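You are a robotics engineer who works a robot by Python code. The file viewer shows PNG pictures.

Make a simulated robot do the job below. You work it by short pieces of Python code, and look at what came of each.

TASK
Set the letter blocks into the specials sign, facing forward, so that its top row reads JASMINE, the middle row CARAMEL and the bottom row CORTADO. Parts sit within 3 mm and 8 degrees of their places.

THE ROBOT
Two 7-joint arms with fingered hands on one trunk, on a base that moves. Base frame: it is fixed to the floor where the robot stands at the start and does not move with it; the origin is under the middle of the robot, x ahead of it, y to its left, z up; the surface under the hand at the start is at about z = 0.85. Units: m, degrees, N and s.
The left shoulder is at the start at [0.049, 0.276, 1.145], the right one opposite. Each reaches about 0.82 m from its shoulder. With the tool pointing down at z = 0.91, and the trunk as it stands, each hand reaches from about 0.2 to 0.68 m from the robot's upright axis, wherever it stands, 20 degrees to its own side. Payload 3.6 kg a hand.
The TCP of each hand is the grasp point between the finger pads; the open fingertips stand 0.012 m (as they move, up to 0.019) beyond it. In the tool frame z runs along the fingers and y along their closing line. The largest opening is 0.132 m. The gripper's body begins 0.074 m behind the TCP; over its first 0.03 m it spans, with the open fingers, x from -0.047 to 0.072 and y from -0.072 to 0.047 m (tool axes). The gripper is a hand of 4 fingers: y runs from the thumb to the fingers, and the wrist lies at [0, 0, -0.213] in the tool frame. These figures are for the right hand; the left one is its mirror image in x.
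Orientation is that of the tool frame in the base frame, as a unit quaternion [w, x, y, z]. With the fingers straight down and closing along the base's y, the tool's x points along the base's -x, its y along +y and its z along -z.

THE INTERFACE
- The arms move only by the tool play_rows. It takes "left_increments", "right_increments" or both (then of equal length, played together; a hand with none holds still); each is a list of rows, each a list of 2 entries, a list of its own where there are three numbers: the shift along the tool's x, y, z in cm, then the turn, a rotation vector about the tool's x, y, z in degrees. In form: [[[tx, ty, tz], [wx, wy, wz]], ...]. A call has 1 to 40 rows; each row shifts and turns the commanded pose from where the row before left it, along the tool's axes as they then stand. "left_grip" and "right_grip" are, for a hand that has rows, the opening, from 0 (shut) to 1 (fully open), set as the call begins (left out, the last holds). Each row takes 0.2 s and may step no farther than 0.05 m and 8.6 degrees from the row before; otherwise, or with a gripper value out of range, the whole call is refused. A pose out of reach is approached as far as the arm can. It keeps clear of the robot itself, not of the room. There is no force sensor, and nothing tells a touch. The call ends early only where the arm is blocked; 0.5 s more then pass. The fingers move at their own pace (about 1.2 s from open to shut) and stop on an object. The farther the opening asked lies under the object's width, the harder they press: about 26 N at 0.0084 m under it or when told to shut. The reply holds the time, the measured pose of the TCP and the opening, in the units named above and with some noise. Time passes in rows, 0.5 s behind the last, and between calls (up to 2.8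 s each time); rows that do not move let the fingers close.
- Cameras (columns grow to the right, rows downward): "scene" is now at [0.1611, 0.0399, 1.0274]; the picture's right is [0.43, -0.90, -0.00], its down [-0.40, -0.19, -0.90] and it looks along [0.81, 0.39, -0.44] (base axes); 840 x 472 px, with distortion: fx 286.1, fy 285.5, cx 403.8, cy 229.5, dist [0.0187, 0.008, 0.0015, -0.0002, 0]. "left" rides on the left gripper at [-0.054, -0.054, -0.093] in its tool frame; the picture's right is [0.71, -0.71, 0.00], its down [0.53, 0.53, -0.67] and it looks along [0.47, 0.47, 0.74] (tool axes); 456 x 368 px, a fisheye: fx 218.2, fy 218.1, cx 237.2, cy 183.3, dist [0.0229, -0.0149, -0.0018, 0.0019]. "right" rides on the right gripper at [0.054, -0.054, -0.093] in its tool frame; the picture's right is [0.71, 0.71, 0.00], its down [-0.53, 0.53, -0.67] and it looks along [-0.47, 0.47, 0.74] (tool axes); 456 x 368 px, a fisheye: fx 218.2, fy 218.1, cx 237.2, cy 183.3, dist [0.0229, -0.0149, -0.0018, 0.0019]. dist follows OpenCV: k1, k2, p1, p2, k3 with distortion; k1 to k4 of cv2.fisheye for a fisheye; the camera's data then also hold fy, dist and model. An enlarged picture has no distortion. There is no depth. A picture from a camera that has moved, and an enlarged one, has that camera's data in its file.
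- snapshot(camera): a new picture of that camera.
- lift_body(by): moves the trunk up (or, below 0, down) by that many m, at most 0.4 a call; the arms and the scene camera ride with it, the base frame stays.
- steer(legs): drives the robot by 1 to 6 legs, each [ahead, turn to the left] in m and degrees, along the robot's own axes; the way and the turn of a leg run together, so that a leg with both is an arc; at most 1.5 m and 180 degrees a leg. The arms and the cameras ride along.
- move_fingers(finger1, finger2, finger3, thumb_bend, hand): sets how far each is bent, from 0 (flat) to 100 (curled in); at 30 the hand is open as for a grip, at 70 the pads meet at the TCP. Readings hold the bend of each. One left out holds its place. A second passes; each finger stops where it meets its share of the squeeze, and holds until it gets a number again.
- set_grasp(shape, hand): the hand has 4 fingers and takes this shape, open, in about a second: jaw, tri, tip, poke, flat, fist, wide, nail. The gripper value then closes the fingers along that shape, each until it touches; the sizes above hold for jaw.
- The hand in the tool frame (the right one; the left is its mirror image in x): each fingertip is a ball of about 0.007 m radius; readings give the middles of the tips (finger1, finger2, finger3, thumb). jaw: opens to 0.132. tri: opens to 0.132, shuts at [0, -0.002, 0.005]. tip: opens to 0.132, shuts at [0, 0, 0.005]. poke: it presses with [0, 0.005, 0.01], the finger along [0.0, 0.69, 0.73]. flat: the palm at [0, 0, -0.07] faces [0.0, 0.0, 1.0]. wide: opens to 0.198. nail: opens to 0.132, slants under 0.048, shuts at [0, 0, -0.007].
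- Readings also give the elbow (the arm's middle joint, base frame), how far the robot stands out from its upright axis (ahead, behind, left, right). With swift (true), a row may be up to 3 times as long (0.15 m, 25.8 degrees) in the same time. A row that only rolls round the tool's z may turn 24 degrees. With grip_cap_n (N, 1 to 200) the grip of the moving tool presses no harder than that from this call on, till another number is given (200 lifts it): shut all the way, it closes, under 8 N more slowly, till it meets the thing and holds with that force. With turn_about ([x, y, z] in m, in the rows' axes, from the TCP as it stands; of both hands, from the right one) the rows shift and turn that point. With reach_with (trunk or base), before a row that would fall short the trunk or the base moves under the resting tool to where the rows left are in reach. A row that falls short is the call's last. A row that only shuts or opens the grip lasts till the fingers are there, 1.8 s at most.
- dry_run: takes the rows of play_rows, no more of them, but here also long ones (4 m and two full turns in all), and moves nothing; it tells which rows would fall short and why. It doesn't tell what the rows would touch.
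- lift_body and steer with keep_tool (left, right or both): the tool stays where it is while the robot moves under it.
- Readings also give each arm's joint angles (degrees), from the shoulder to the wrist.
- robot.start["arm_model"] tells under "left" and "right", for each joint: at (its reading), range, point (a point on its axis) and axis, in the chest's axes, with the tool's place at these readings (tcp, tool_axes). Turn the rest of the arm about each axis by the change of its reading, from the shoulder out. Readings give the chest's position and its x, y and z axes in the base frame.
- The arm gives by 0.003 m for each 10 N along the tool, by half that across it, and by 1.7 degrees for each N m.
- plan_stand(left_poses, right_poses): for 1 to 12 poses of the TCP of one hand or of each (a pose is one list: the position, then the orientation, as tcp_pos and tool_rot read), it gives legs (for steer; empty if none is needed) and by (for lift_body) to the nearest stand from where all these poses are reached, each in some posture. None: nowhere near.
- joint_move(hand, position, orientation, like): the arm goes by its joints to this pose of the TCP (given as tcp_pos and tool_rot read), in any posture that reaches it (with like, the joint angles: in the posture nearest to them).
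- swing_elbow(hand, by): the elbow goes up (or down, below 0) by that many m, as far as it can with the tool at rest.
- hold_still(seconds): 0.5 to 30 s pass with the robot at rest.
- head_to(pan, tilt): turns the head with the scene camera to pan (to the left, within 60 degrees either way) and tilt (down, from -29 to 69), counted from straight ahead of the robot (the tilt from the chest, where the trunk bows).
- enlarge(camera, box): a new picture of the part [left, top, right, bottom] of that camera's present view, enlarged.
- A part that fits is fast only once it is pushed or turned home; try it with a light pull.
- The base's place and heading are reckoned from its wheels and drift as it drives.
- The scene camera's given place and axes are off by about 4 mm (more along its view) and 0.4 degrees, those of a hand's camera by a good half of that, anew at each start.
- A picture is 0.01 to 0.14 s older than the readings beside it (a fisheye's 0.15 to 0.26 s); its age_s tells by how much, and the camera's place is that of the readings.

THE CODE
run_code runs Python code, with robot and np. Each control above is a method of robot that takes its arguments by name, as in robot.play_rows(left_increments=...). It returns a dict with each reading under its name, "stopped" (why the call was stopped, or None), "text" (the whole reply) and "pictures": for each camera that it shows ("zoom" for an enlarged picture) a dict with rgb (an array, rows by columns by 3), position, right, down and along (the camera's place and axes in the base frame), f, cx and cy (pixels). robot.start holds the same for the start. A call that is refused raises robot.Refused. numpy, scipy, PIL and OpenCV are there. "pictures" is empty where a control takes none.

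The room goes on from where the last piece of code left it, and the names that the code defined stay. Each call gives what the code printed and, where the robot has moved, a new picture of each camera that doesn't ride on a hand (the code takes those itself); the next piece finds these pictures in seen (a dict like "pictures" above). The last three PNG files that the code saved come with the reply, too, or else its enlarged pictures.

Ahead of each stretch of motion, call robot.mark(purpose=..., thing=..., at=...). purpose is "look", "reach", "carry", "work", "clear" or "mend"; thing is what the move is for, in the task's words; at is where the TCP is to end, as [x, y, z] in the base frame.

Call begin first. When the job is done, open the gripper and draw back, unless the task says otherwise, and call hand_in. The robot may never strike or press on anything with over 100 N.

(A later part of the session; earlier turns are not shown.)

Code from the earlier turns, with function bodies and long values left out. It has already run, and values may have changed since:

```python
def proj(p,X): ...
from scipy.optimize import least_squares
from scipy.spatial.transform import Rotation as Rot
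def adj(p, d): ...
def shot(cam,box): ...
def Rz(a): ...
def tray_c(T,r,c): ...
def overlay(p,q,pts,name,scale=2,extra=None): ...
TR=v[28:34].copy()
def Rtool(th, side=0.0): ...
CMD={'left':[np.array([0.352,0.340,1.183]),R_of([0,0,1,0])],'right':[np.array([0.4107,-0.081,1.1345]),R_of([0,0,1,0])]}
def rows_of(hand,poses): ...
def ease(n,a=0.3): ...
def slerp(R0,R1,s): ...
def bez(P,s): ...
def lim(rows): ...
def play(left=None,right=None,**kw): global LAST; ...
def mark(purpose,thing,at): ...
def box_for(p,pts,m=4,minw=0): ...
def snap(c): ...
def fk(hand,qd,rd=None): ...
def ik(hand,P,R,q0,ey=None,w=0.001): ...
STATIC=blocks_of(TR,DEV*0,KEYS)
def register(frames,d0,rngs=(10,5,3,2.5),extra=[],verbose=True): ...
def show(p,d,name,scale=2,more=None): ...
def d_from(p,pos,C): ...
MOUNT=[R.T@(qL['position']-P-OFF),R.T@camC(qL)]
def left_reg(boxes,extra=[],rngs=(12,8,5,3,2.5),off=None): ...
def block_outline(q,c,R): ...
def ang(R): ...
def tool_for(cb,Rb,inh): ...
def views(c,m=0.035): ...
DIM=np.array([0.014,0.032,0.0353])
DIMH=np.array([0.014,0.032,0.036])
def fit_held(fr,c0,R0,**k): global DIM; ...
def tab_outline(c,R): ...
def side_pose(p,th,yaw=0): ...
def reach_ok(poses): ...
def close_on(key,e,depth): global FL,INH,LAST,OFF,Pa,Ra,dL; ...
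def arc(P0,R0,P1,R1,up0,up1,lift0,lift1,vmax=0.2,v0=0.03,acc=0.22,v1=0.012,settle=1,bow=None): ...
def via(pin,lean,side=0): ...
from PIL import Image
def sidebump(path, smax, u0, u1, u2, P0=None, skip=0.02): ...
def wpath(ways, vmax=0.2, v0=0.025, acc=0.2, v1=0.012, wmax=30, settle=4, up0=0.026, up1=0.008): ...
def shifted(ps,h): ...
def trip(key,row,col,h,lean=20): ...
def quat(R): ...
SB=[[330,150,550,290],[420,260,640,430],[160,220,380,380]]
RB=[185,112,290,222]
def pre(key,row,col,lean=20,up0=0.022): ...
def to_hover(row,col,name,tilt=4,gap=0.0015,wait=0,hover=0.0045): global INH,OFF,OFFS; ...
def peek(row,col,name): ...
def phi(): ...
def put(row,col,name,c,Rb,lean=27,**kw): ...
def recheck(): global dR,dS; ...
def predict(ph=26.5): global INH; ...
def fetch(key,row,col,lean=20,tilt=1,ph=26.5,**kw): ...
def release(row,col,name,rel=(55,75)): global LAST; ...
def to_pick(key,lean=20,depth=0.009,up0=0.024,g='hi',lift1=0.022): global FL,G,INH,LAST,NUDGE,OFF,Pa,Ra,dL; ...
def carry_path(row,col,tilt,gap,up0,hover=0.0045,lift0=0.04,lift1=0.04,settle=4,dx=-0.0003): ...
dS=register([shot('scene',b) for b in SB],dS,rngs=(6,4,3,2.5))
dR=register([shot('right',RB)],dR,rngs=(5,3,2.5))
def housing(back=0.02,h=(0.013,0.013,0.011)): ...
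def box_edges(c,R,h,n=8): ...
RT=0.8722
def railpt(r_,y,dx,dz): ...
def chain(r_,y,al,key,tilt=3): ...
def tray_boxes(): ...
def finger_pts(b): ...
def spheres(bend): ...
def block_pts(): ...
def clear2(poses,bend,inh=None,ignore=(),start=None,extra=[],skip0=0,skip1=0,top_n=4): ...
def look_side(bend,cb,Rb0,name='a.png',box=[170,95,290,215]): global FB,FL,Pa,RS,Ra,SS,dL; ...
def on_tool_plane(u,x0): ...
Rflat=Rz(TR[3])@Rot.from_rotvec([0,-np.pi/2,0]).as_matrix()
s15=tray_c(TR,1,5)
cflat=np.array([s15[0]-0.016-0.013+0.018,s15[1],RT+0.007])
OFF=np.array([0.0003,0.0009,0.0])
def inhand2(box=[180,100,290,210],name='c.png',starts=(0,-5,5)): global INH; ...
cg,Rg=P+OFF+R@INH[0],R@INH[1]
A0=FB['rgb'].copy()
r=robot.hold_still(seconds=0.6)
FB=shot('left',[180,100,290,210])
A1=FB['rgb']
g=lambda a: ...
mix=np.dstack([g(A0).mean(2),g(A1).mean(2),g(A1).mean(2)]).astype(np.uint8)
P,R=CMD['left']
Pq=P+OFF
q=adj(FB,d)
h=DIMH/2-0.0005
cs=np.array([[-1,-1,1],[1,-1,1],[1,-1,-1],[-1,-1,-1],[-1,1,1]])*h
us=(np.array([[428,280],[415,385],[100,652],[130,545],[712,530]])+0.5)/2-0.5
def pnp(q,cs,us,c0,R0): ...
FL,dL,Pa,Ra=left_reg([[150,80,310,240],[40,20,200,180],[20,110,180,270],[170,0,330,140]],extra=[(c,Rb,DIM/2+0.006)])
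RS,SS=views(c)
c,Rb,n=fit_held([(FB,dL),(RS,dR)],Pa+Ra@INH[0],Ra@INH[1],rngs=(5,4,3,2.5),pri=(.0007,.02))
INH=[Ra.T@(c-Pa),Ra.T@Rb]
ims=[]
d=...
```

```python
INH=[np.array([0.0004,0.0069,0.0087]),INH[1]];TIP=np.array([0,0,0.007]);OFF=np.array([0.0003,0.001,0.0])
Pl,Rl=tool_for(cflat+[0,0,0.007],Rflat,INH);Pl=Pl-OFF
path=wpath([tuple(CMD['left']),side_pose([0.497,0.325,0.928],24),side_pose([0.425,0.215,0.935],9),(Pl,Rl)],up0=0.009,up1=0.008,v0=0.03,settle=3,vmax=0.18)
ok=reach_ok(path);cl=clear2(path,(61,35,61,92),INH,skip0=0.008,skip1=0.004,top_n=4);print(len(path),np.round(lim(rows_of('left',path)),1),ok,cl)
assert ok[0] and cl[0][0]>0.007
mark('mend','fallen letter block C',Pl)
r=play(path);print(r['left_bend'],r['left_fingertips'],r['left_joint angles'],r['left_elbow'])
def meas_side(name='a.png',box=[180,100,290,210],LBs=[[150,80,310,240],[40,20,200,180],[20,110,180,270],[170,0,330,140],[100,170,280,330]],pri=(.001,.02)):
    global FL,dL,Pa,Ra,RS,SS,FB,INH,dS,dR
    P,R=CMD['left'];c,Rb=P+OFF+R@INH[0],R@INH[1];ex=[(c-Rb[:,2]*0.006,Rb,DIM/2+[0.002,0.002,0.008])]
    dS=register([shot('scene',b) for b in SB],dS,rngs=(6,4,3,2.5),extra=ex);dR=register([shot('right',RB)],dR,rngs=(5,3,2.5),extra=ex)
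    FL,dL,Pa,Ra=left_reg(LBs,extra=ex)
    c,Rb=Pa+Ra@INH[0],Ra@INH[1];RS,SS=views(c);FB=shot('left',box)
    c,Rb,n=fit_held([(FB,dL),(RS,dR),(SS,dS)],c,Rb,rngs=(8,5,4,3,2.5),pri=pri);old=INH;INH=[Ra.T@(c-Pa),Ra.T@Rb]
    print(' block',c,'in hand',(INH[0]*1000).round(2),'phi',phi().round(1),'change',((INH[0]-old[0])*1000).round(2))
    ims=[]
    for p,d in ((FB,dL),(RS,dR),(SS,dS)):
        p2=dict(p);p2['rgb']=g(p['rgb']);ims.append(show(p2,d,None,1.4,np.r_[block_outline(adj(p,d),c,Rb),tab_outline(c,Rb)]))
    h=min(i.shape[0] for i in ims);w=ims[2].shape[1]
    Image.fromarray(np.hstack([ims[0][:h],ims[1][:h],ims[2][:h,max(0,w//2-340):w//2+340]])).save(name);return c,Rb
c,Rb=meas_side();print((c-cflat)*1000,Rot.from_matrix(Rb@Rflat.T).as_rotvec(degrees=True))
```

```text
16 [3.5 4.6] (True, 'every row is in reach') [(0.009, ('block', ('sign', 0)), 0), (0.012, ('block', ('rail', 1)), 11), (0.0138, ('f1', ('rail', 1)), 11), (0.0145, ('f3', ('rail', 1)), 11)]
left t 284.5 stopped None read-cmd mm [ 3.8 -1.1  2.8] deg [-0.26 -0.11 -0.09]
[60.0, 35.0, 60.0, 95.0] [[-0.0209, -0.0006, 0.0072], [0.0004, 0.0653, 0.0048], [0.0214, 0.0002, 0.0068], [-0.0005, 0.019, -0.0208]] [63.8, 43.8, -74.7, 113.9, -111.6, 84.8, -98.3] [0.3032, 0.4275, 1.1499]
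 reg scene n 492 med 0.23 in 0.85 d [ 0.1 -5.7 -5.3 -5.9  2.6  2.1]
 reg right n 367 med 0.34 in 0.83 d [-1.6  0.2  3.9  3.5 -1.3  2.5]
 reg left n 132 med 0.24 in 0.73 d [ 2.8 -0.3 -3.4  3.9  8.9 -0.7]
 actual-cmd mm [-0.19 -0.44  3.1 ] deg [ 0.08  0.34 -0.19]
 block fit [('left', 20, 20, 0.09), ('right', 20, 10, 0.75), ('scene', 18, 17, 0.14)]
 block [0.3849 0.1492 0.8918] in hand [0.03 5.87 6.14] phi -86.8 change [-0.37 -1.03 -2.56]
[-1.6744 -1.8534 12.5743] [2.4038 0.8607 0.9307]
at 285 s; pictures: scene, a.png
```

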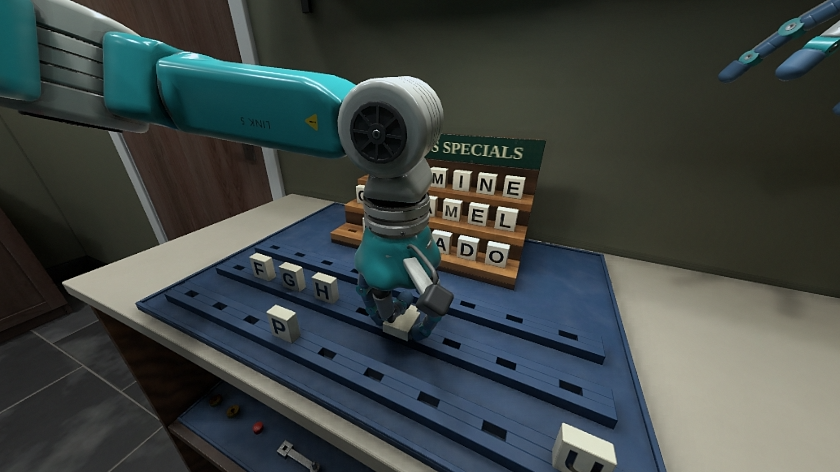

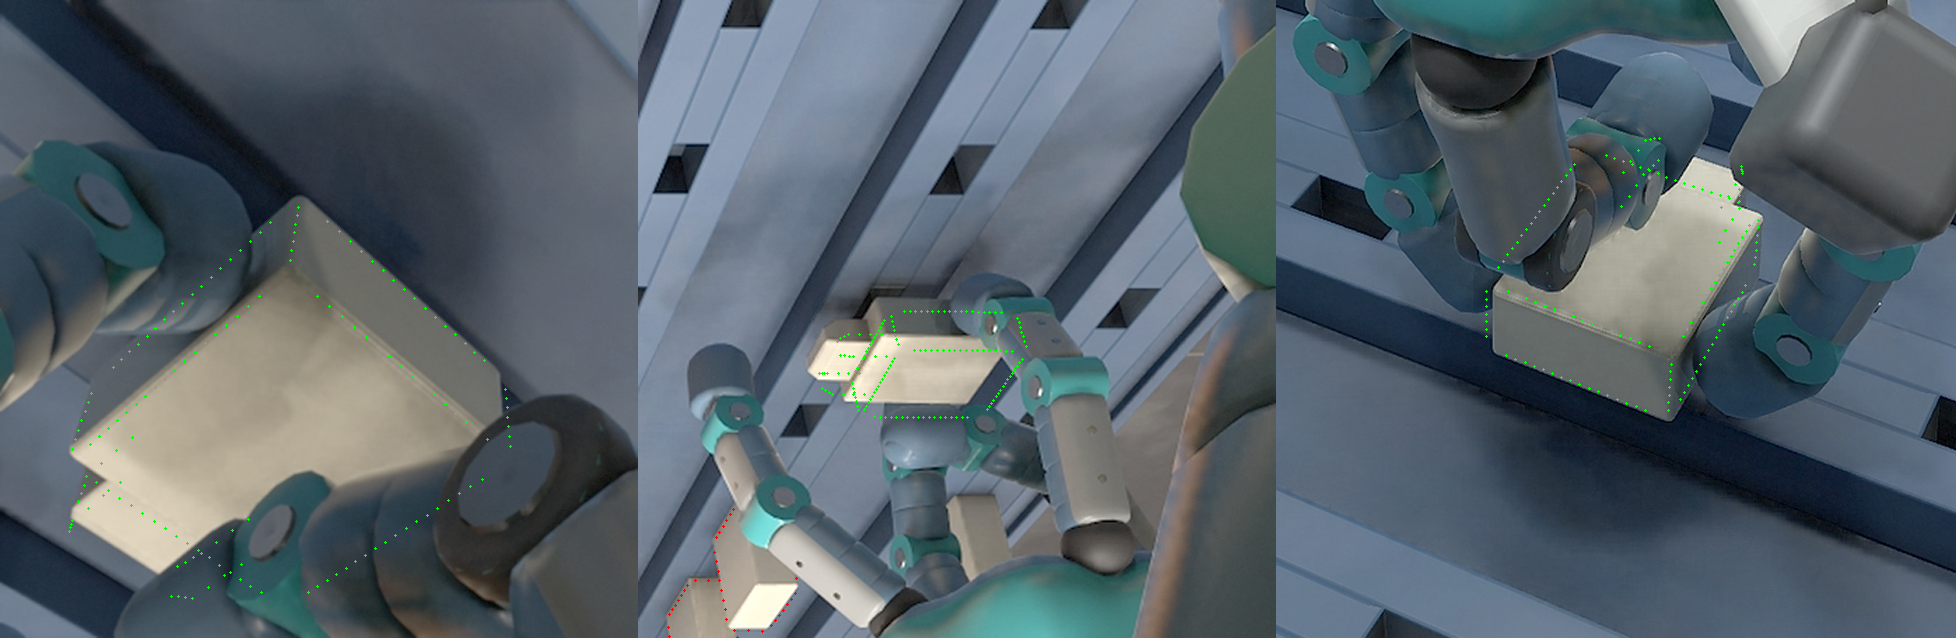

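```python
def pnp2(obs,c0,R0):
    def f(x):
        Rr=Rot.from_rotvec(x[3:]).as_matrix()@R0
        return np.concatenate([(proj(q,c0+x[:3]+np.array(cs)*(DIMH/2-0.0005)@Rr.T)-us).ravel() for q,cs,us in obs]+[x[:3]/0.005])
    o=least_squares(f,np.zeros(6),x_scale=[.001]*3+[.03]*3);print(' pnp res',o.fun[:-3].round(1));return c0+o.x[:3],Rot.from_rotvec(o.x[3:]).as_matrix()@R0
def px(us,ox=0,s=1.4): return (np.array(us,float)-[ox,0]+0.5)/s-0.5
w=int(round(SS['rgb'].shape[1]*1.4));ox=1276-(w//2-340)
obs=[(adj(RS,dR),[[1,-1,-1],[-1,-1,-1],[1,1,-1],[1,1,1]],px([[880,336],[874,299],[845,402],[977,403]],638)),
     (adj(SS,dS),[[-1,1,1],[1,1,1],[1,-1,1],[-1,-1,1],[1,-1,-1]],px([[1493,350],[1493,292],[1678,358],[1670,420],[1760,213]],ox))]
c,Rb=pnp2(obs,c,Rb);print((c-cflat)*1000,Rot.from_matrix(Rb@Rflat.T).as_rotvec(degrees=True))
c,Rb,n=fit_held([(RS,dR),(SS,dS)],c,Rb,rngs=(4,3,2.5),pri=(.0005,.01));print((c-cflat)*1000,Rot.from_matrix(Rb@Rflat.T).as_rotvec(degrees=True))
def tray_pts():
    X=[]
    for r_ in range(3):
        a,b=tray_c(TR,r_,0),tray_c(TR,r_,8)
        for dx in(-0.016,0.016):
            for t in np.linspace(-0.06,1.06,120): X.append([a[0]+(b[0]-a[0])*t+dx,a[1]+(b[1]-a[1])*t,RT])
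        for c_ in range(9):
            o=tray_c(TR,r_,c_)
            for dx in(-0.0043,0.0043):
                for dy in(-0.0095,0,0.0095): X.append([o[0]+dx,o[1]+dy,RT])
    return np.array(X)
TP=tray_pts()
def trio(c,Rb,name='a.png',frames=None):
    ims=[]
    for p,d in frames or ((FB,dL),(RS,dR),(SS,dS)):
        q=adj(p,d);p2=dict(p);p2['rgb']=g(p['rgb']);X=TP[(TP-q['position'])@q['along']>0.02]
        ims.append(overlay(p2,q,X,None,1.4,proj(q,np.r_[block_outline(q,c,Rb),tab_outline(c,Rb)])))
    h=min(i.shape[0] for i in ims);w=ims[2].shape[1]
    Image.fromarray(np.hstack([ims[0][:h],ims[1][:h],ims[2][:h,max(0,w//2-340):w//2+340]])).save(name)
trio(c,Rb)
```

```text
pnp res [ 1.   1.4 -0.3  1.4  1.2  1.8 -4.7  2.6 -0.2  2.2  1.6 -1.   0.  -0.2  1.6  0.8 -1.2  2.2]
[ 1.0114 -1.203   8.5644] [2.8086 2.5809 2.46  ]
 block fit [('right', 25, 19, 0.21), ('scene', 21, 21, 0.09)]
[ 1.5639 -2.067   8.2796] [2.1912 2.3183 1.0909]
at 285 s; pictures: a.png
```

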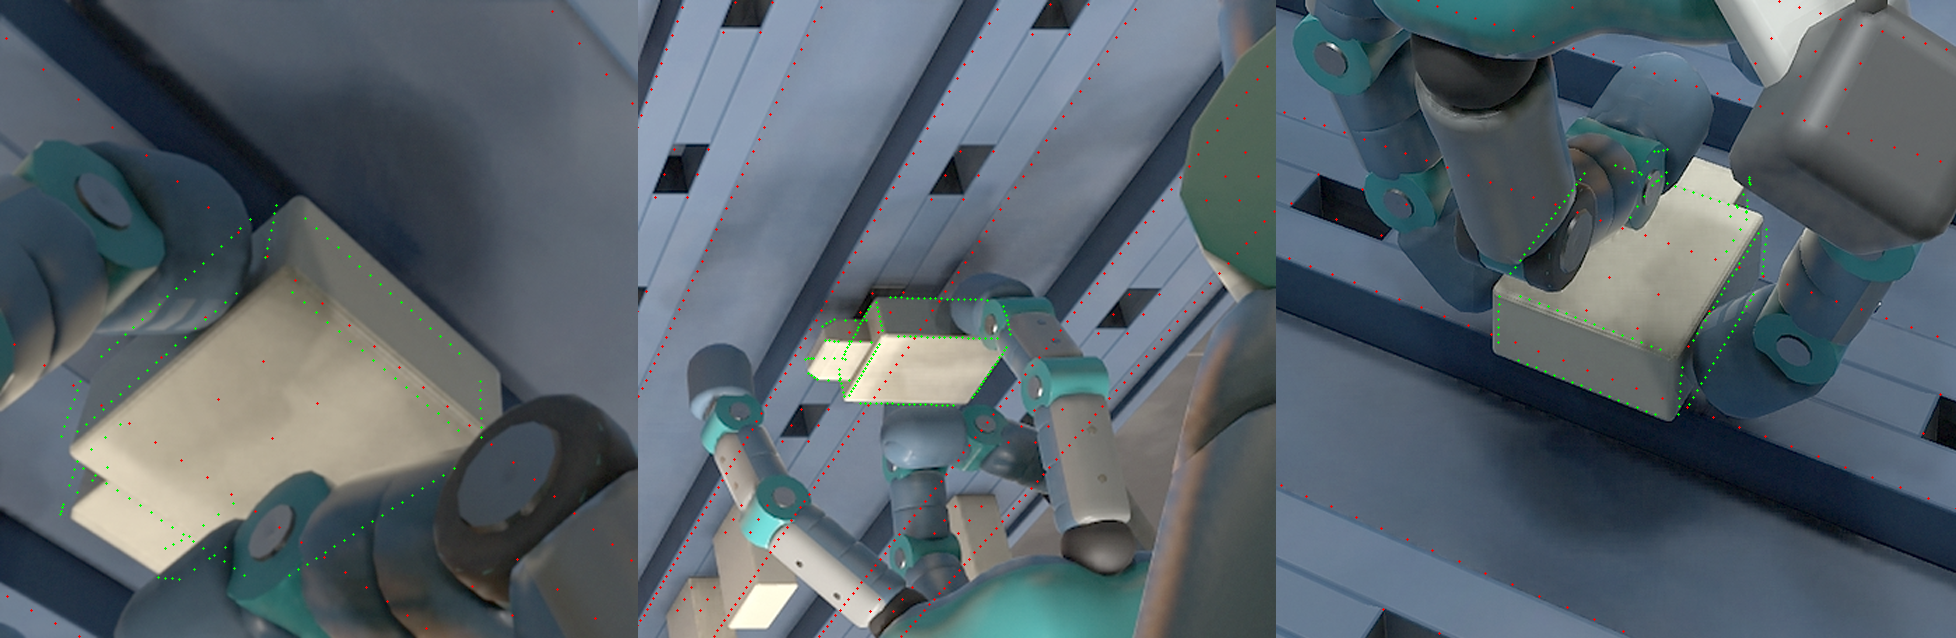

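```python
P0,R0=CMD['left'];Q=Rot.from_rotvec([0,np.radians(-2),0]).as_matrix();pin=P0+R0@TIP;dv=np.array([-0.0012,0.0012,-0.0074])
ps=[]
for s_ in (0.3,0.7,0.92,1):
    Qs=slerp(np.eye(3),Q,min(1,s_*1.4));Rr=Qs@R0;ps.append((pin+dv*[min(1,s_*1.4),min(1,s_*1.4),s_]-Rr@TIP,Rr))
r=play(ps);print(r['left_bend'],r['left_fingertips'])
cg,Rg=c+dv,Q@Rb
RS,SS=views(cg);FB=shot('left',[180,100,290,210])
c,Rb,n=fit_held([(RS,dR),(SS,dS)],cg,Rg,rngs=(12,8,5,4,3,2.5),pri=(.0015,.02));print((c-cflat)*1000,Rot.from_matrix(Rb@Rflat.T).as_rotvec(degrees=True))
trio(c,Rb)
```

```text
left t 285.6 stopped None read-cmd mm [1.2 0.2 0.4] deg [-0.1   0.11 -0.34]
[60.0, 35.0, 60.0, 95.0] [[-0.0209, -0.0006, 0.0072], [0.0004, 0.0653, 0.0048], [0.0214, 0.0002, 0.0068], [-0.0005, 0.019, -0.0208]]
 block fit [('right', 23, 15, 0.31), ('scene', 12, 12, 0.04)]
[-1.1546 -0.5492  0.6211] [ 3.5501 -0.2403  1.7985]
at 286 s; pictures: scene, a.png
```

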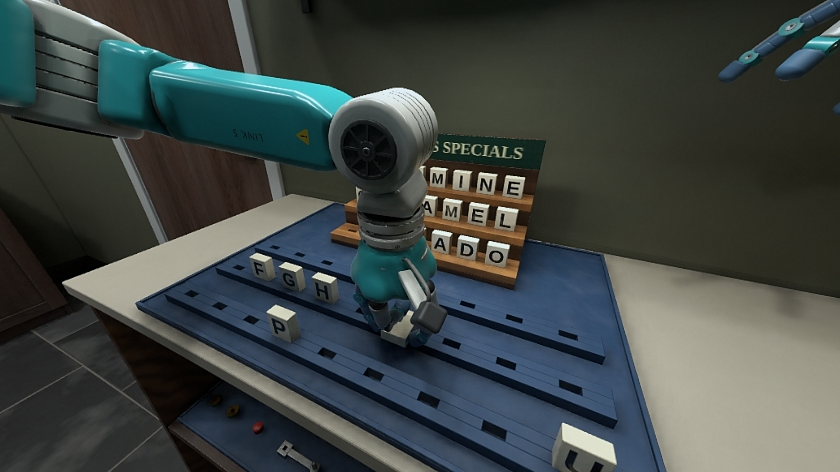

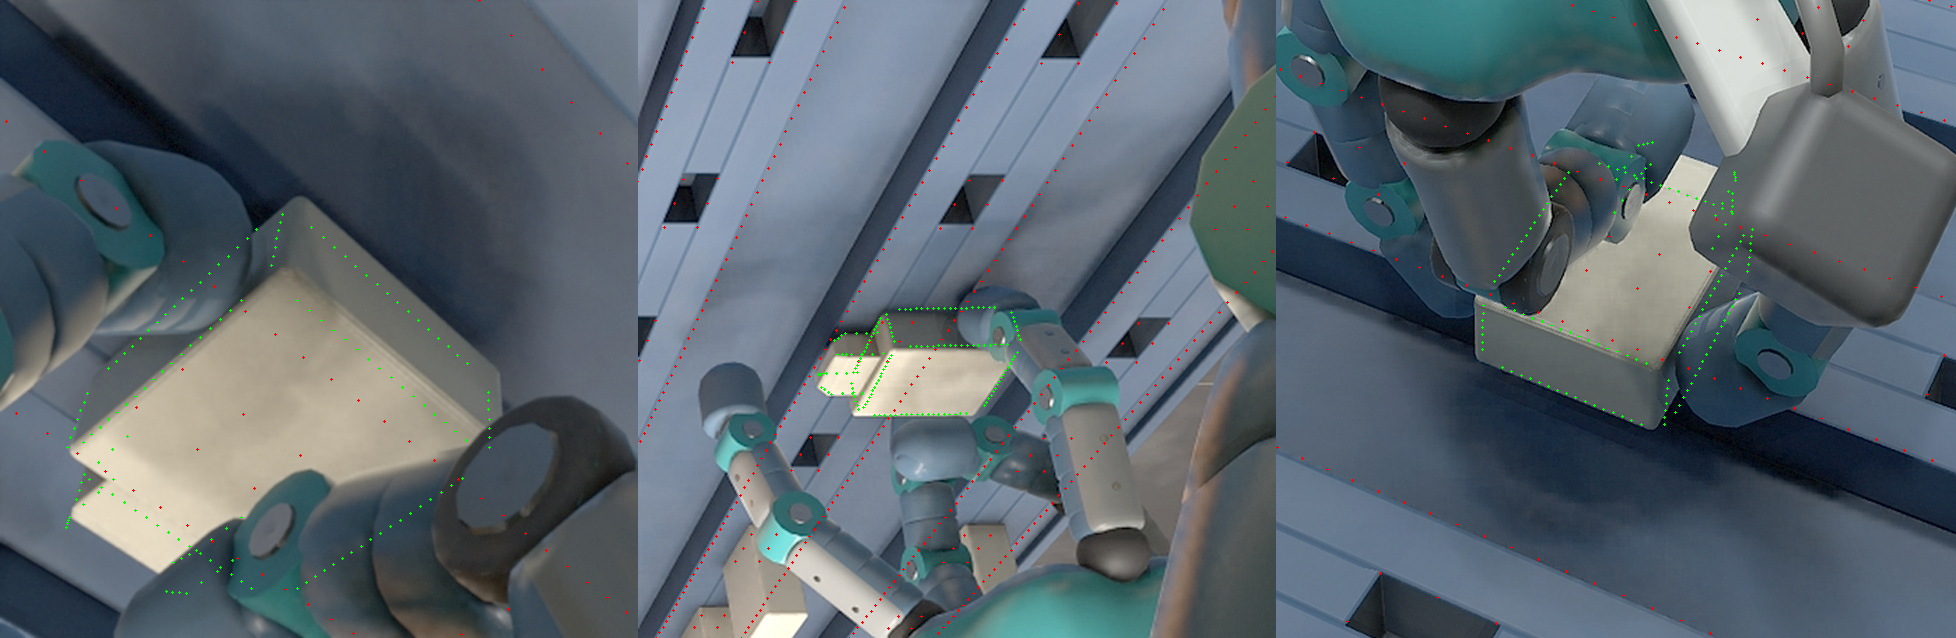

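```python
r=robot.move_fingers(finger1=56.5,finger3=56.5,hand='left');LAST=r
print(r['clock'],r['left_bend'],r['left_fingertips'],r['left_opening'])
RS,SS=views(cg);FB=shot('left',[180,100,290,210])
c,Rb,n=fit_held([(RS,dR),(SS,dS)],cflat+[-0.001,0,0],Rflat,rngs=(12,8,5,4,3,2.5),pri=(.0015,.01));print((c-cflat)*1000,Rot.from_matrix(Rb@Rflat.T).as_rotvec(degrees=True))
trio(c,Rb)
```

```text
286.9 [57.0, 35.0, 57.0, 92.0] [[-0.0264, 0.0003, 0.007], [0.0004, 0.0653, 0.0048], [0.0266, 0.0001, 0.0071], [-0.0004, 0.0186, -0.0231]] 0.0288
 block fit [('right', 35, 30, 0.12), ('scene', 14, 14, 0.07)]
[-1.0693 -0.8078 -0.4988] [ 0.292  -0.1235  0.2168]
at 287 s; pictures: scene, a.png
```

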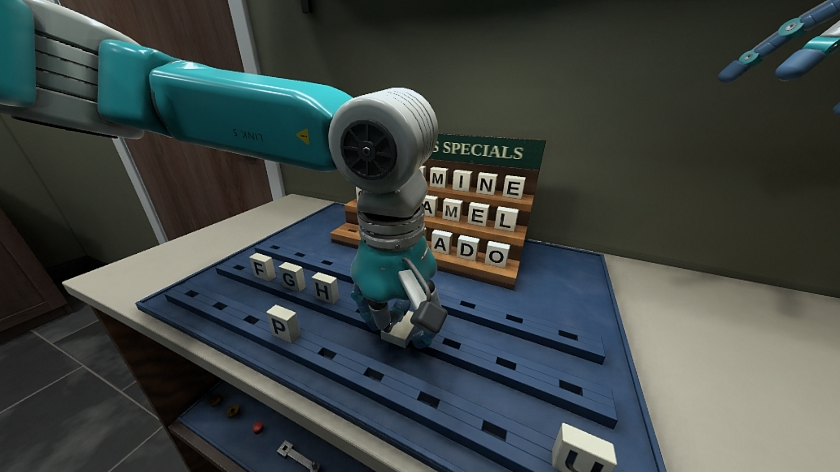

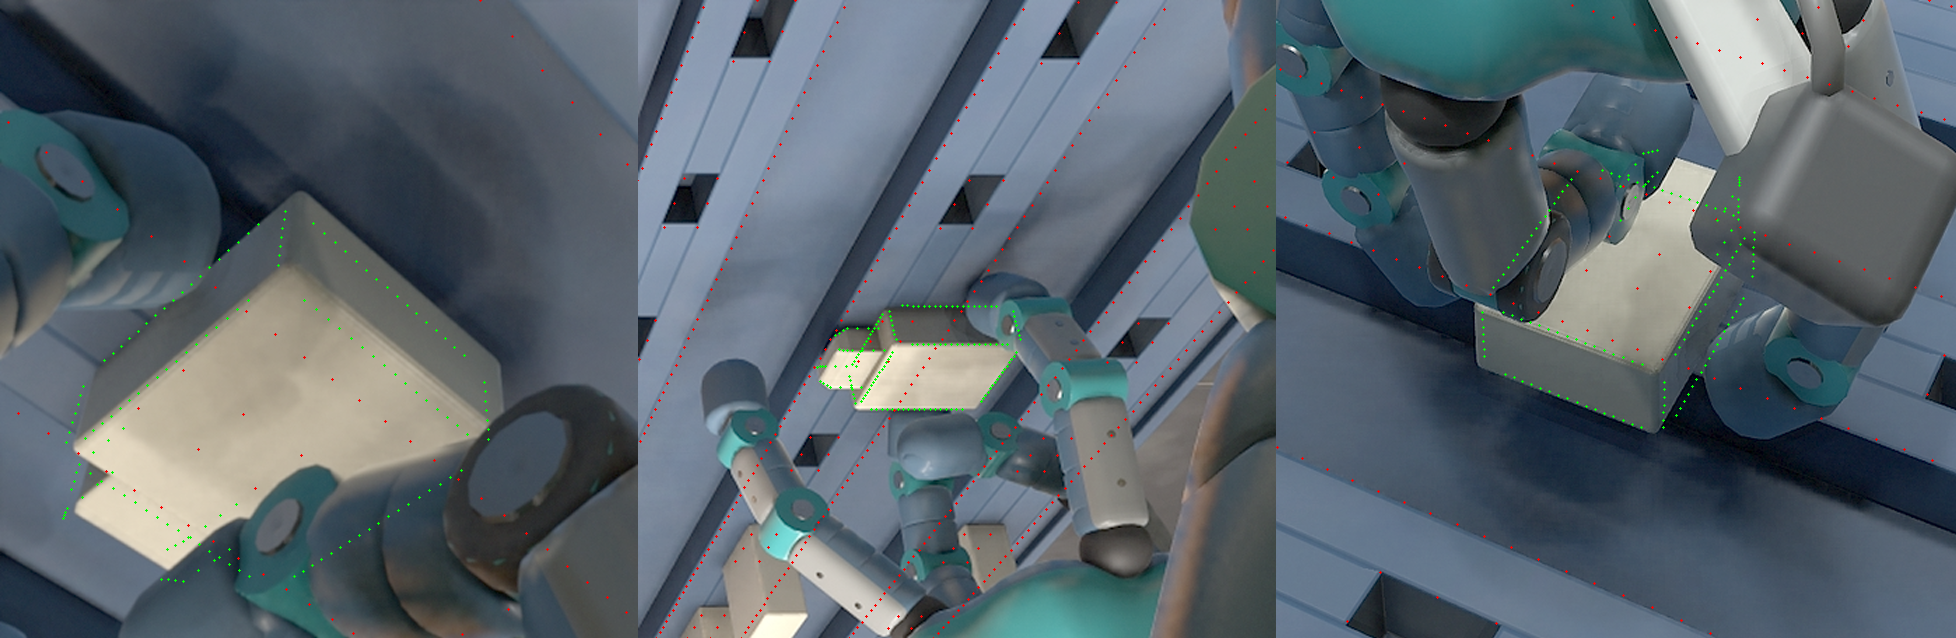

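```python
cL=cflat+[-0.001,0.0003,0];STATIC['flat']=(cL,Rflat)
P0,R0=CMD['left'];pin0=P0+R0@TIP
act=cL-R0@np.array([0.0004,0.0069,0.0097])+R0@TIP;OFF=act-pin0;print('offset now',OFF*1000)
OFF=(OFF+np.array([0.0003,0.0008,0]))/2
pg2=cL+Rflat[:,2]*0.0103+Rflat[:,0]*0.0008
R47=Rtool(47);ps=[]
for s_ in ease(10,0.35):
    Rr=slerp(R0,R47,s_);ps.append((pin0+(pg2+[0,0,0.001]-OFF-pin0)*s_+[0,0,0.0015*np.sin(np.pi*s_)]-Rr@TIP,Rr))
ps+=[ps[-1]]*2
print(np.round(lim(rows_of('left',ps)),1),reach_ok(ps));print(clear2(ps,(57,35,57,92),top_n=10))
q0=np.array(LAST['left_joint angles']);q1,cost=ik('left',*ps[-1],q0);print(q1.round(1),cost,fk('left',q1)[2][[3,5]].round(3))
```

```text
offset now [0.3753 0.0843 1.1523]
[0.1 5.7] (True, 'every row is in reach')
[(0.0022, ('f1', ('rail', 1)), 0), (0.0031, ('f3', ('rail', 1)), 0), (0.0047, ('f3', 'flat'), 0), (0.0048, ('f1', 'flat'), 11), (0.0064, ('th', ('rail', 0)), 11), (0.0106, ('f2', ('rail', 2)), 0), (0.0148, ('f1', 'floor'), 0), (0.0152, ('f3', 'floor'), 11), (0.0157, ('th', 'flat'), 11), (0.0196, ('th', 'floor'), 11)]
[  90.5   25.9 -128.8  131.4 -162.    88.2  -30.9] 0.005383090806070403 [[0.354 0.306 1.232]
 [0.214 0.152 1.03 ]]
at 287 s; pictures: scene
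```

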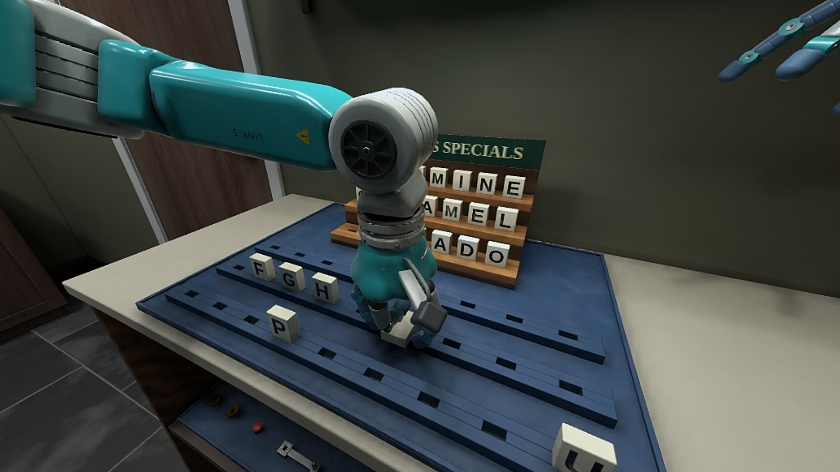

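```python
mark('mend','fallen letter block C',ps[-1][0])
r=play(ps);print(r['left_bend'],r['left_fingertips'],r['left_joint angles'],r['left_elbow'])
P,R=CMD['left'];STATIC.pop('flat');INH=[R.T@(cL-P-OFF),R.T@Rflat];print(INH[0]*1000,phi())
inhand2(box=[180,85,300,205],starts=(0,));STATIC['flat']=(cL,Rflat)
dR=register([shot('right',RB),shot('right',[280,120,360,200])],dR,rngs=(5,3,2.5))
PR=snap('right');RS=shot('right',box_for(adj(PR,dR),cL+np.array([[-0.075,0,0.04],[0.04,0,-0.015],[0,-0.04,0],[0,0.04,0.04]]),2,60))
Sx,Sr,nm=spheres((57,35,57,92));E=P+OFF+Sx[:44]@R.T;q=adj(RS,dR);p2=dict(RS);p2['rgb']=g(RS['rgb'])
overlay(p2,q,np.r_[E,TP],'a.png',2,proj(q,np.r_[block_outline(q,cL,Rflat),tab_outline(cL,Rflat)]));
```

```text
left t 289.8 stopped None read-cmd mm [ 1.8 -0.7  1.2] deg [ 0.14 -0.15 -0.19]
[56.0, 35.0, 56.0, 92.0] [[-0.0312, 0.0004, 0.0058], [0.0004, 0.0653, 0.0048], [0.0291, -0.0005, 0.005], [0.0001, 0.0194, -0.0271]] [86.6, 29.2, -125.3, 131.8, -164.0, 89.9, -36.2] [0.35, 0.3261, 1.2201]
[ 0.0001  5.7081 15.7605] -43.0
 inhand n 49 [ 0.53  5.31 16.39] phi -43.0 change [ 0.53 -0.4   0.63] [ 1.2 -0.   0.1]
 reg right n 479 med 0.29 in 0.85 d [-2.3  0.5  4.4  4.2  0.4  5.3]
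at 290 s; pictures: scene, c.png, a.png
```

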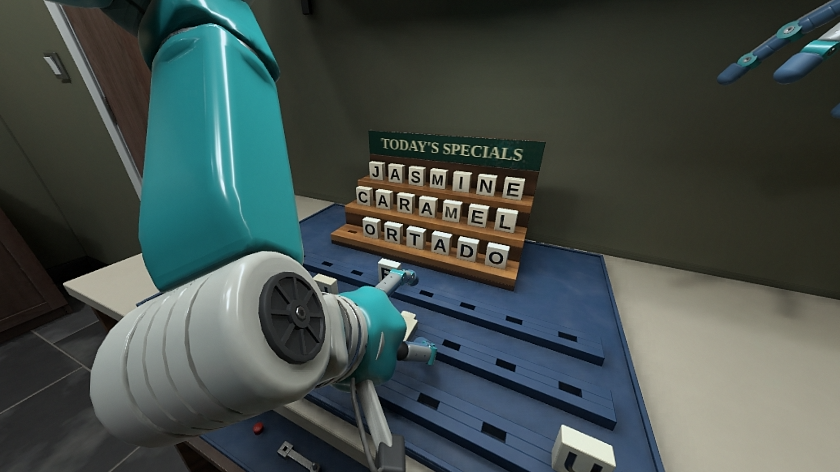

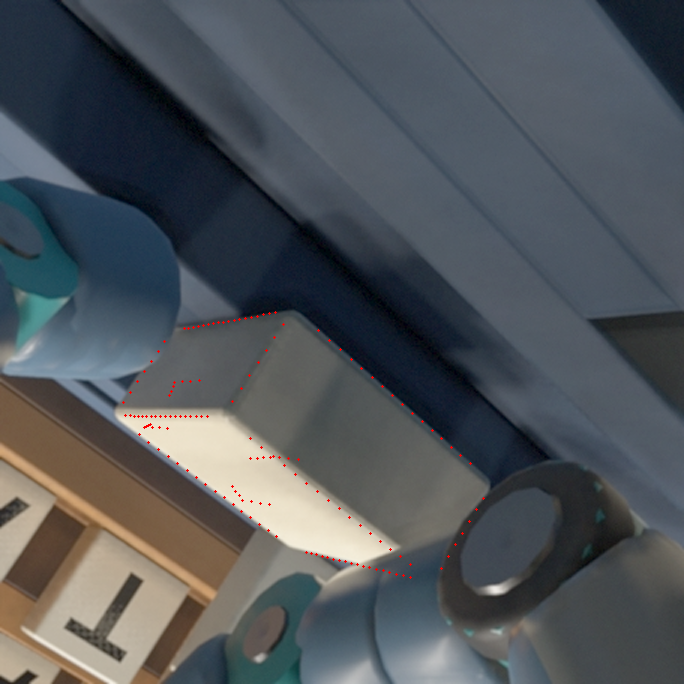

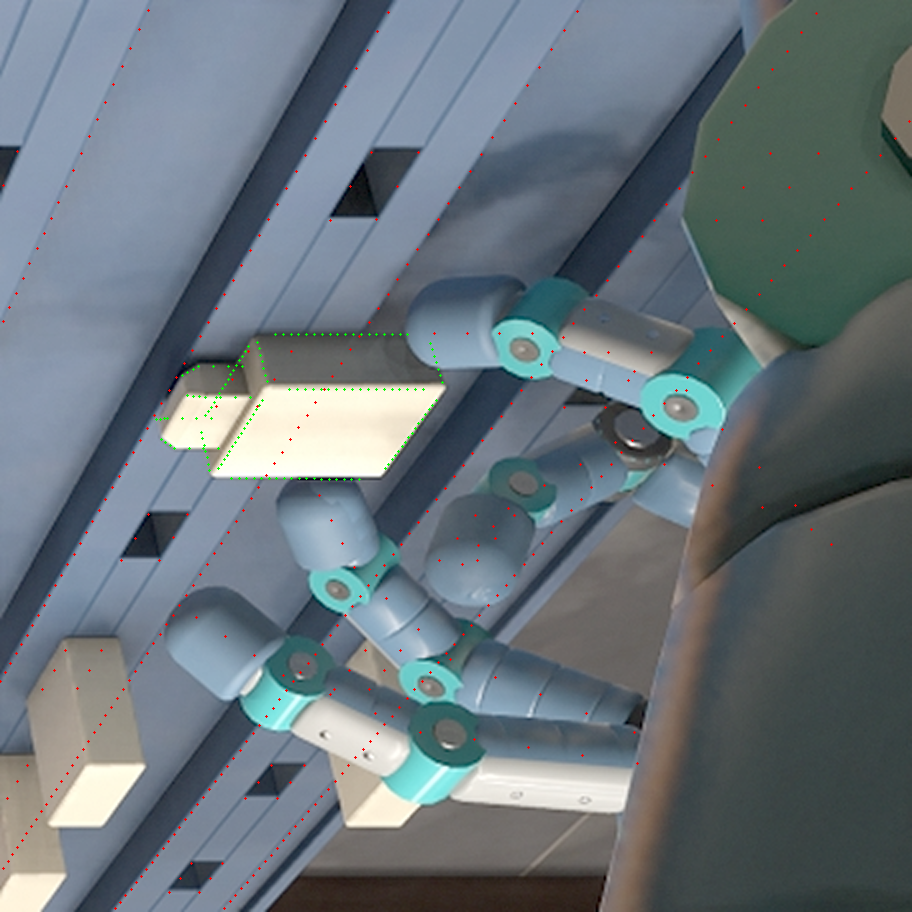

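```python
P0,R0=CMD['left'];dv=np.array([0.0007,0.0003,-0.0019])
r=play([(P0+dv*0.6,R0),(P0+dv,R0)])
STATIC.pop('flat');INH=[INH[0]-R0.T@dv,INH[1]];inhand2(box=[180,85,300,205],starts=(0,))
print('pinch in block frame',INH[1].T@(np.array([0,0,0.0065])-INH[0])*1000)
r=robot.move_fingers(finger1=64,finger3=64,hand='left');LAST=r;print(r['clock'],r['left_bend'],r['left_fingertips'],r['left_opening'])
inhand2(box=[180,85,300,205],starts=(0,),name='b.png')
```

```text
left t 290.5 stopped None read-cmd mm [ 1.5 -0.8  1.6] deg [ 0.07  0.07 -0.23]
 inhand n 49 [ 0.43  5.54 14.93] phi -43.2 change [ 0.21 -0.69  0.34] [-0.1 -0.2  0.1]
pinch in block frame [ 1.7261 -0.2482  9.9414]
291.8 [59.0, 35.0, 59.0, 92.0] [[-0.0238, 0.0008, 0.0071], [0.0004, 0.0653, 0.0048], [0.0241, 0.0006, 0.0075], [0.0001, 0.0179, -0.0271]] 0.0301
 inhand n 36 [ 0.07  5.89 14.81] phi -43.2 change [-0.36  0.35 -0.12] [-0.9 -0.   0.3]
at 292 s; pictures: scene, c.png, b.png
```

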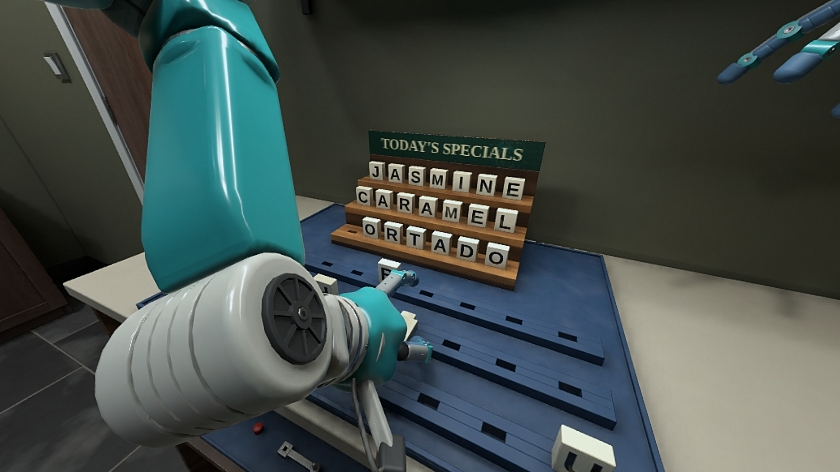

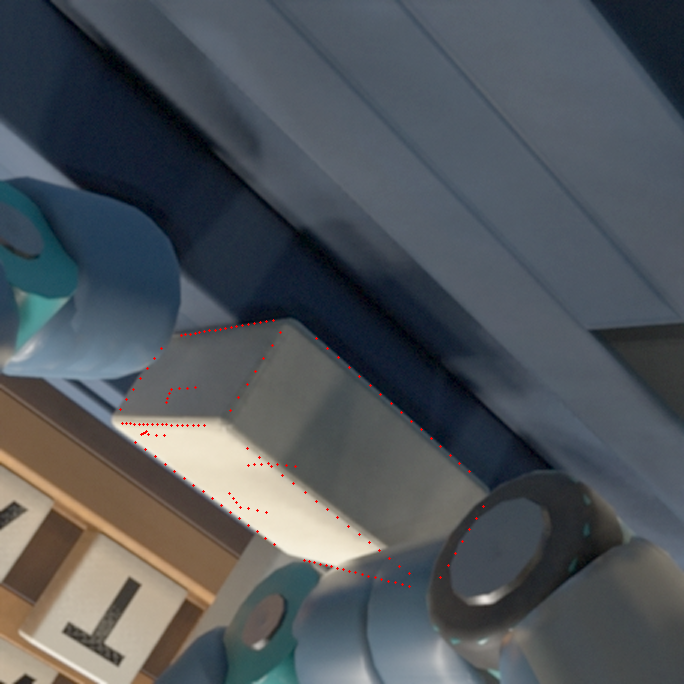

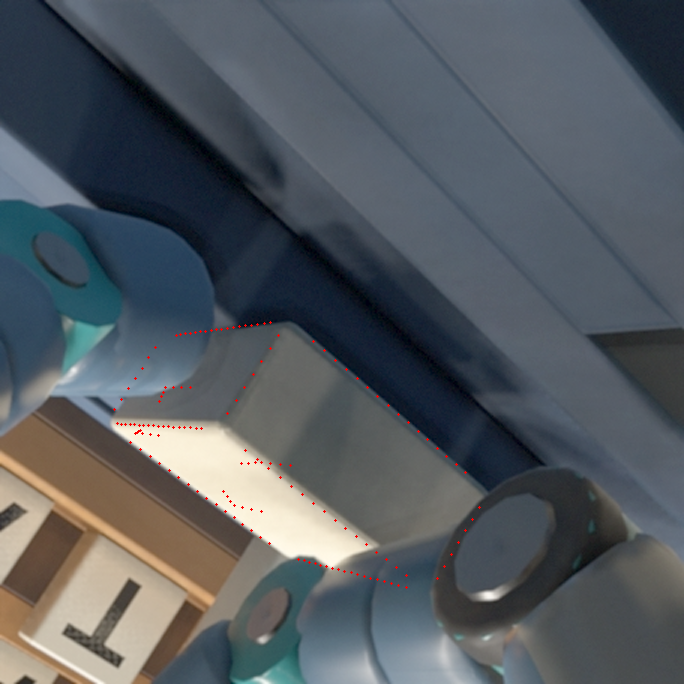

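```python
r=robot.move_fingers(finger1=64,finger2=58,finger3=64,hand='left');LAST=r;print(r['clock'],r['left_bend'],r['left_fingertips'],r['left_opening'])
inhand2(box=[180,85,300,205],starts=(0,),name='b.png')
print('pinch in block frame',INH[1].T@(np.array([0,0,0.007])-INH[0])*1000)
```

```text
292.8 [60.0, 42.0, 62.0, 96.0] [[-0.0232, 0.0005, 0.0076], [-0.0002, 0.053, 0.0077], [0.019, 0.0001, 0.0057], [0.0006, 0.0193, -0.0234]] 0.028
 inhand n 33 [ 0.07  5.93 14.91] phi -43.5 change [-0.    0.04  0.1 ] [-0.  -0.2  0.1]
pinch in block frame [ 1.1333 -0.0657  9.8182]
at 293 s; pictures: scene, b.png
```

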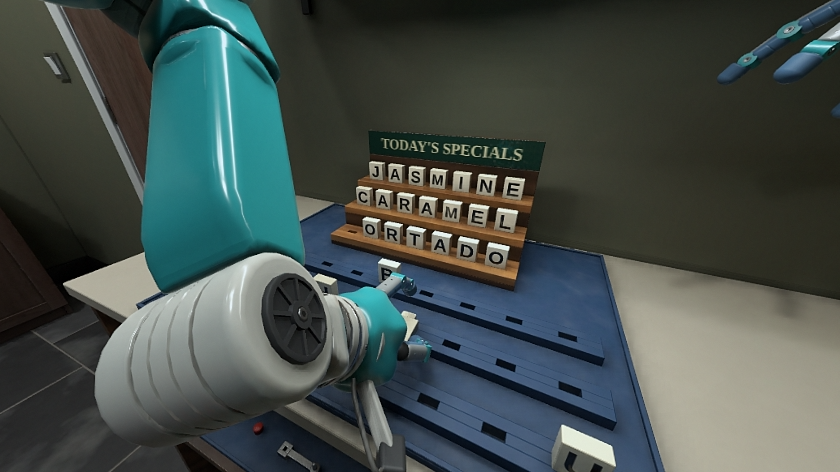

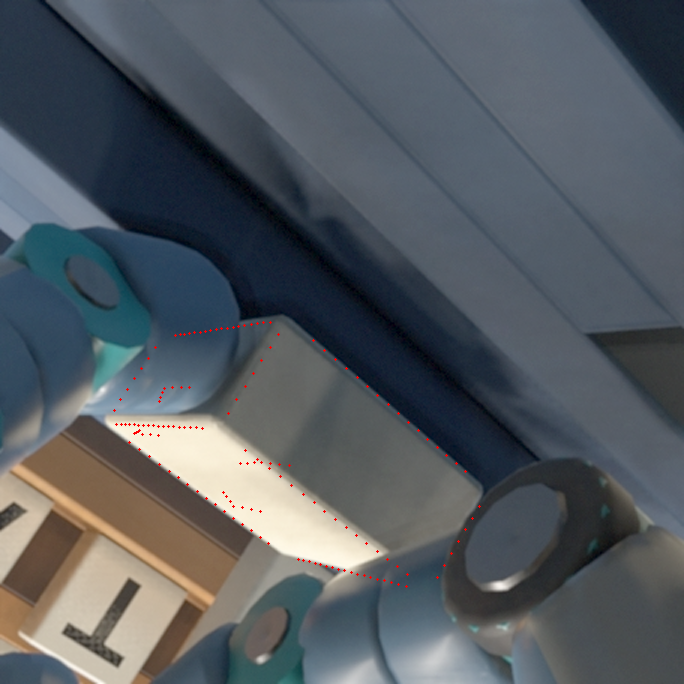

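```python
INH=[INH[0]+[-0.0013,0,0],INH[1]];P0,R0=CMD['left'];pin0=P0+R0@TIP;OFF=np.array([0.0,0.0006,0.0005])
Qd=Rot.from_rotvec([0,np.radians(3),0]).as_matrix();Rp=INH[1]@Qd;INHp=[TIP+Rp@INH[1].T@(INH[0]-TIP),Rp]
Rup=Rz(TR[3]);sl=np.array([s15[0],s15[1],RT]);Rt=Rup@Rot.from_rotvec([0,np.radians(-3),0]).as_matrix()
Ph,Rh=tool_for(sl+[0,0,0.0075]+Rt[:,2]*0.030,Rt,INHp);Ph=Ph-OFF;pin1=Ph+Rh@TIP
print(pin0,pin1,np.degrees(np.arcsin(Rh[0,2])))
ps=[tuple(CMD['left'])];n=15
for s_ in ease(n,0.3):
    u=np.clip((s_-0.04)/0.93,0,1);u=0.5*u+0.5*u*u*(3-2*u);Rr=slerp(R0,Rh,u)
    ps.append((bez([pin0,pin0+[0,0,0.045],pin1+[0,0,0.015],pin1],s_)-Rr@TIP,Rr))
ps+=[ps[-1]]*3
Pe,Re=tool_for(sl+Rt[:,2]*0.0195,Rt,INHp)
print(np.round(lim(rows_of('left',ps)),1),reach_ok(ps+[(Pe-OFF,Re)]))
for b in (45,58):
    for I_ in (INH,INHp): print(b,clear2(ps[3:],(61,b,61,92),I_,start=ps[2],top_n=3))
print(clear2([(Pe-OFF,Re)],(61,58,61,92),start=ps[-1]))
```

```text
[0.3757 0.1513 0.8785] [0.3967 0.1517 0.919 ] -37.44241679169521
[0.9 9.6] (True, 'every row is in reach')
45 [(0.0077, ('block', ('rail', 1)), 0), (0.0112, ('f1', ('rail', 1)), 0), (0.0112, ('f3', ('rail', 1)), 0)]
45 [(0.0063, ('block', ('rail', 1)), 0), (0.0112, ('f1', ('rail', 1)), 0), (0.0112, ('f3', ('rail', 1)), 0)]
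58 [(0.0077, ('block', ('rail', 1)), 0), (0.0112, ('f1', ('rail', 1)), 0), (0.0112, ('f3', ('rail', 1)), 0)]
58 [(0.0063, ('block', ('rail', 1)), 0), (0.0112, ('f1', ('rail', 1)), 0), (0.0112, ('f3', ('rail', 1)), 0)]
[(0.0074, ('f2', ('rail', 1)), 0), (0.0164, ('f2', ('rail', 2)), 0), (0.0196, ('f2', 'floor'), 0)]
at 293 s; pictures: scene
```

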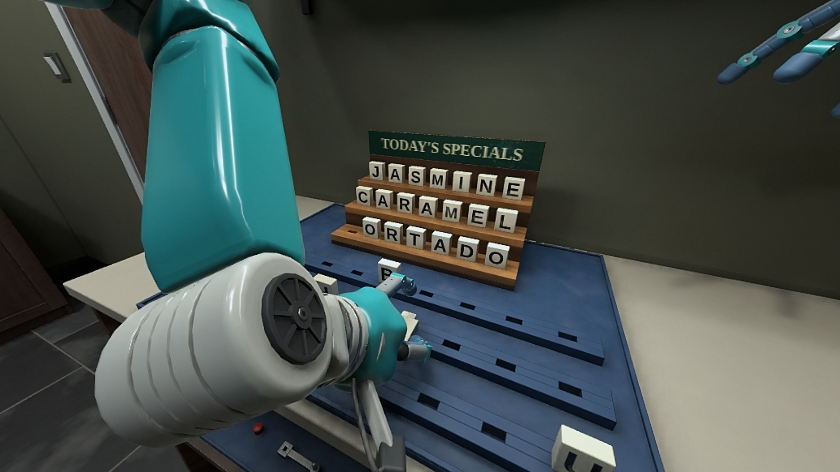

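```python
ps=[tuple(CMD['left'])];n=19
for s_ in ease(n,0.3):
    u=np.clip((s_-0.04)/0.93,0,1);u=0.5*u+0.5*u*u*(3-2*u);Rr=slerp(R0,Rh,u)
    ps.append((bez([pin0,pin0+[0,0,0.045],pin1+[0,0,0.015],pin1],s_)-Rr@TIP,Rr))
ps+=[ps[-1]]*2
L=lim(rows_of('left',ps));ok=reach_ok(ps+[(Pe-OFF,Re)]);print(np.round(L,1),ok);assert ok[0] and L[1]<8.5
mark('mend','fallen letter block C',Pe)
r=play(ps);print(r['left_bend'],r['left_fingertips'],r['left_joint angles'],r['left_elbow'])
INH=INHp;inhand2(box=[180,85,300,205],starts=(0,-4,4),name='b.png')
P,R=CMD['left'];c,Rb=P+OFF+R@INH[0],R@INH[1];ex=[(c-Rb[:,2]*0.006,Rb,DIM/2+[0.002,0.002,0.008])]
dS=register([shot('scene',b) for b in SB],dS,rngs=(6,4,3,2.5),extra=ex);dR=register([shot('right',RB),shot('right',[280,120,360,200])],dR,rngs=(5,3,2.5),extra=ex)
RS,SS=views(c);FB=shot('left',[180,85,300,205])
c,Rb,n=fit_held([(RS,dR),(SS,dS)],c,Rb,rngs=(14,10,6,4,3,2.5),pri=(.002,.04))
print('tab tip rel slot',(c-Rb[:,2]*0.03-sl)*1000,ang(Rb))
dL=d_from(FB,P+OFF+R@MOUNT[0],R@MOUNT[1]);trio(c,Rb)
```

```text
[0.7 7.6] (True, 'every row is in reach')
left t 297.4 stopped None read-cmd mm [0.7 0.1 1.4] deg [-0.    0.01  0.01]
[59.0, 43.0, 62.0, 93.0] [[-0.0232, 0.0005, 0.0076], [0.0002, 0.0506, 0.0074], [0.019, 0.0, 0.0069], [-0.0007, 0.0198, -0.0228]] [88.1, 30.6, -107.4, 69.4, -46.8, 85.2, -139.1] [0.3523, 0.3268, 1.2391]
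 inhand n 34 [-1.89  5.24 13.77] phi -41.9 change [-0.65 -0.27 -1.44] [ 2.3 -1.5 -1.4]
 reg scene n 633 med 0.22 in 0.83 d [ 0.1 -6.3 -5.4 -7.2  2.6  2.1]
 reg right n 393 med 0.32 in 0.82 d [-2.1  1.1  3.5  2.9 -0.6  4.1]
 block fit [('right', 34, 29, 0.22), ('scene', 61, 52, 0.19)]
tab tip rel slot [1.4125 1.7556 6.6372] [ 2.  -6.  -2.4]
at 297 s; pictures: scene, b.png, a.png
```

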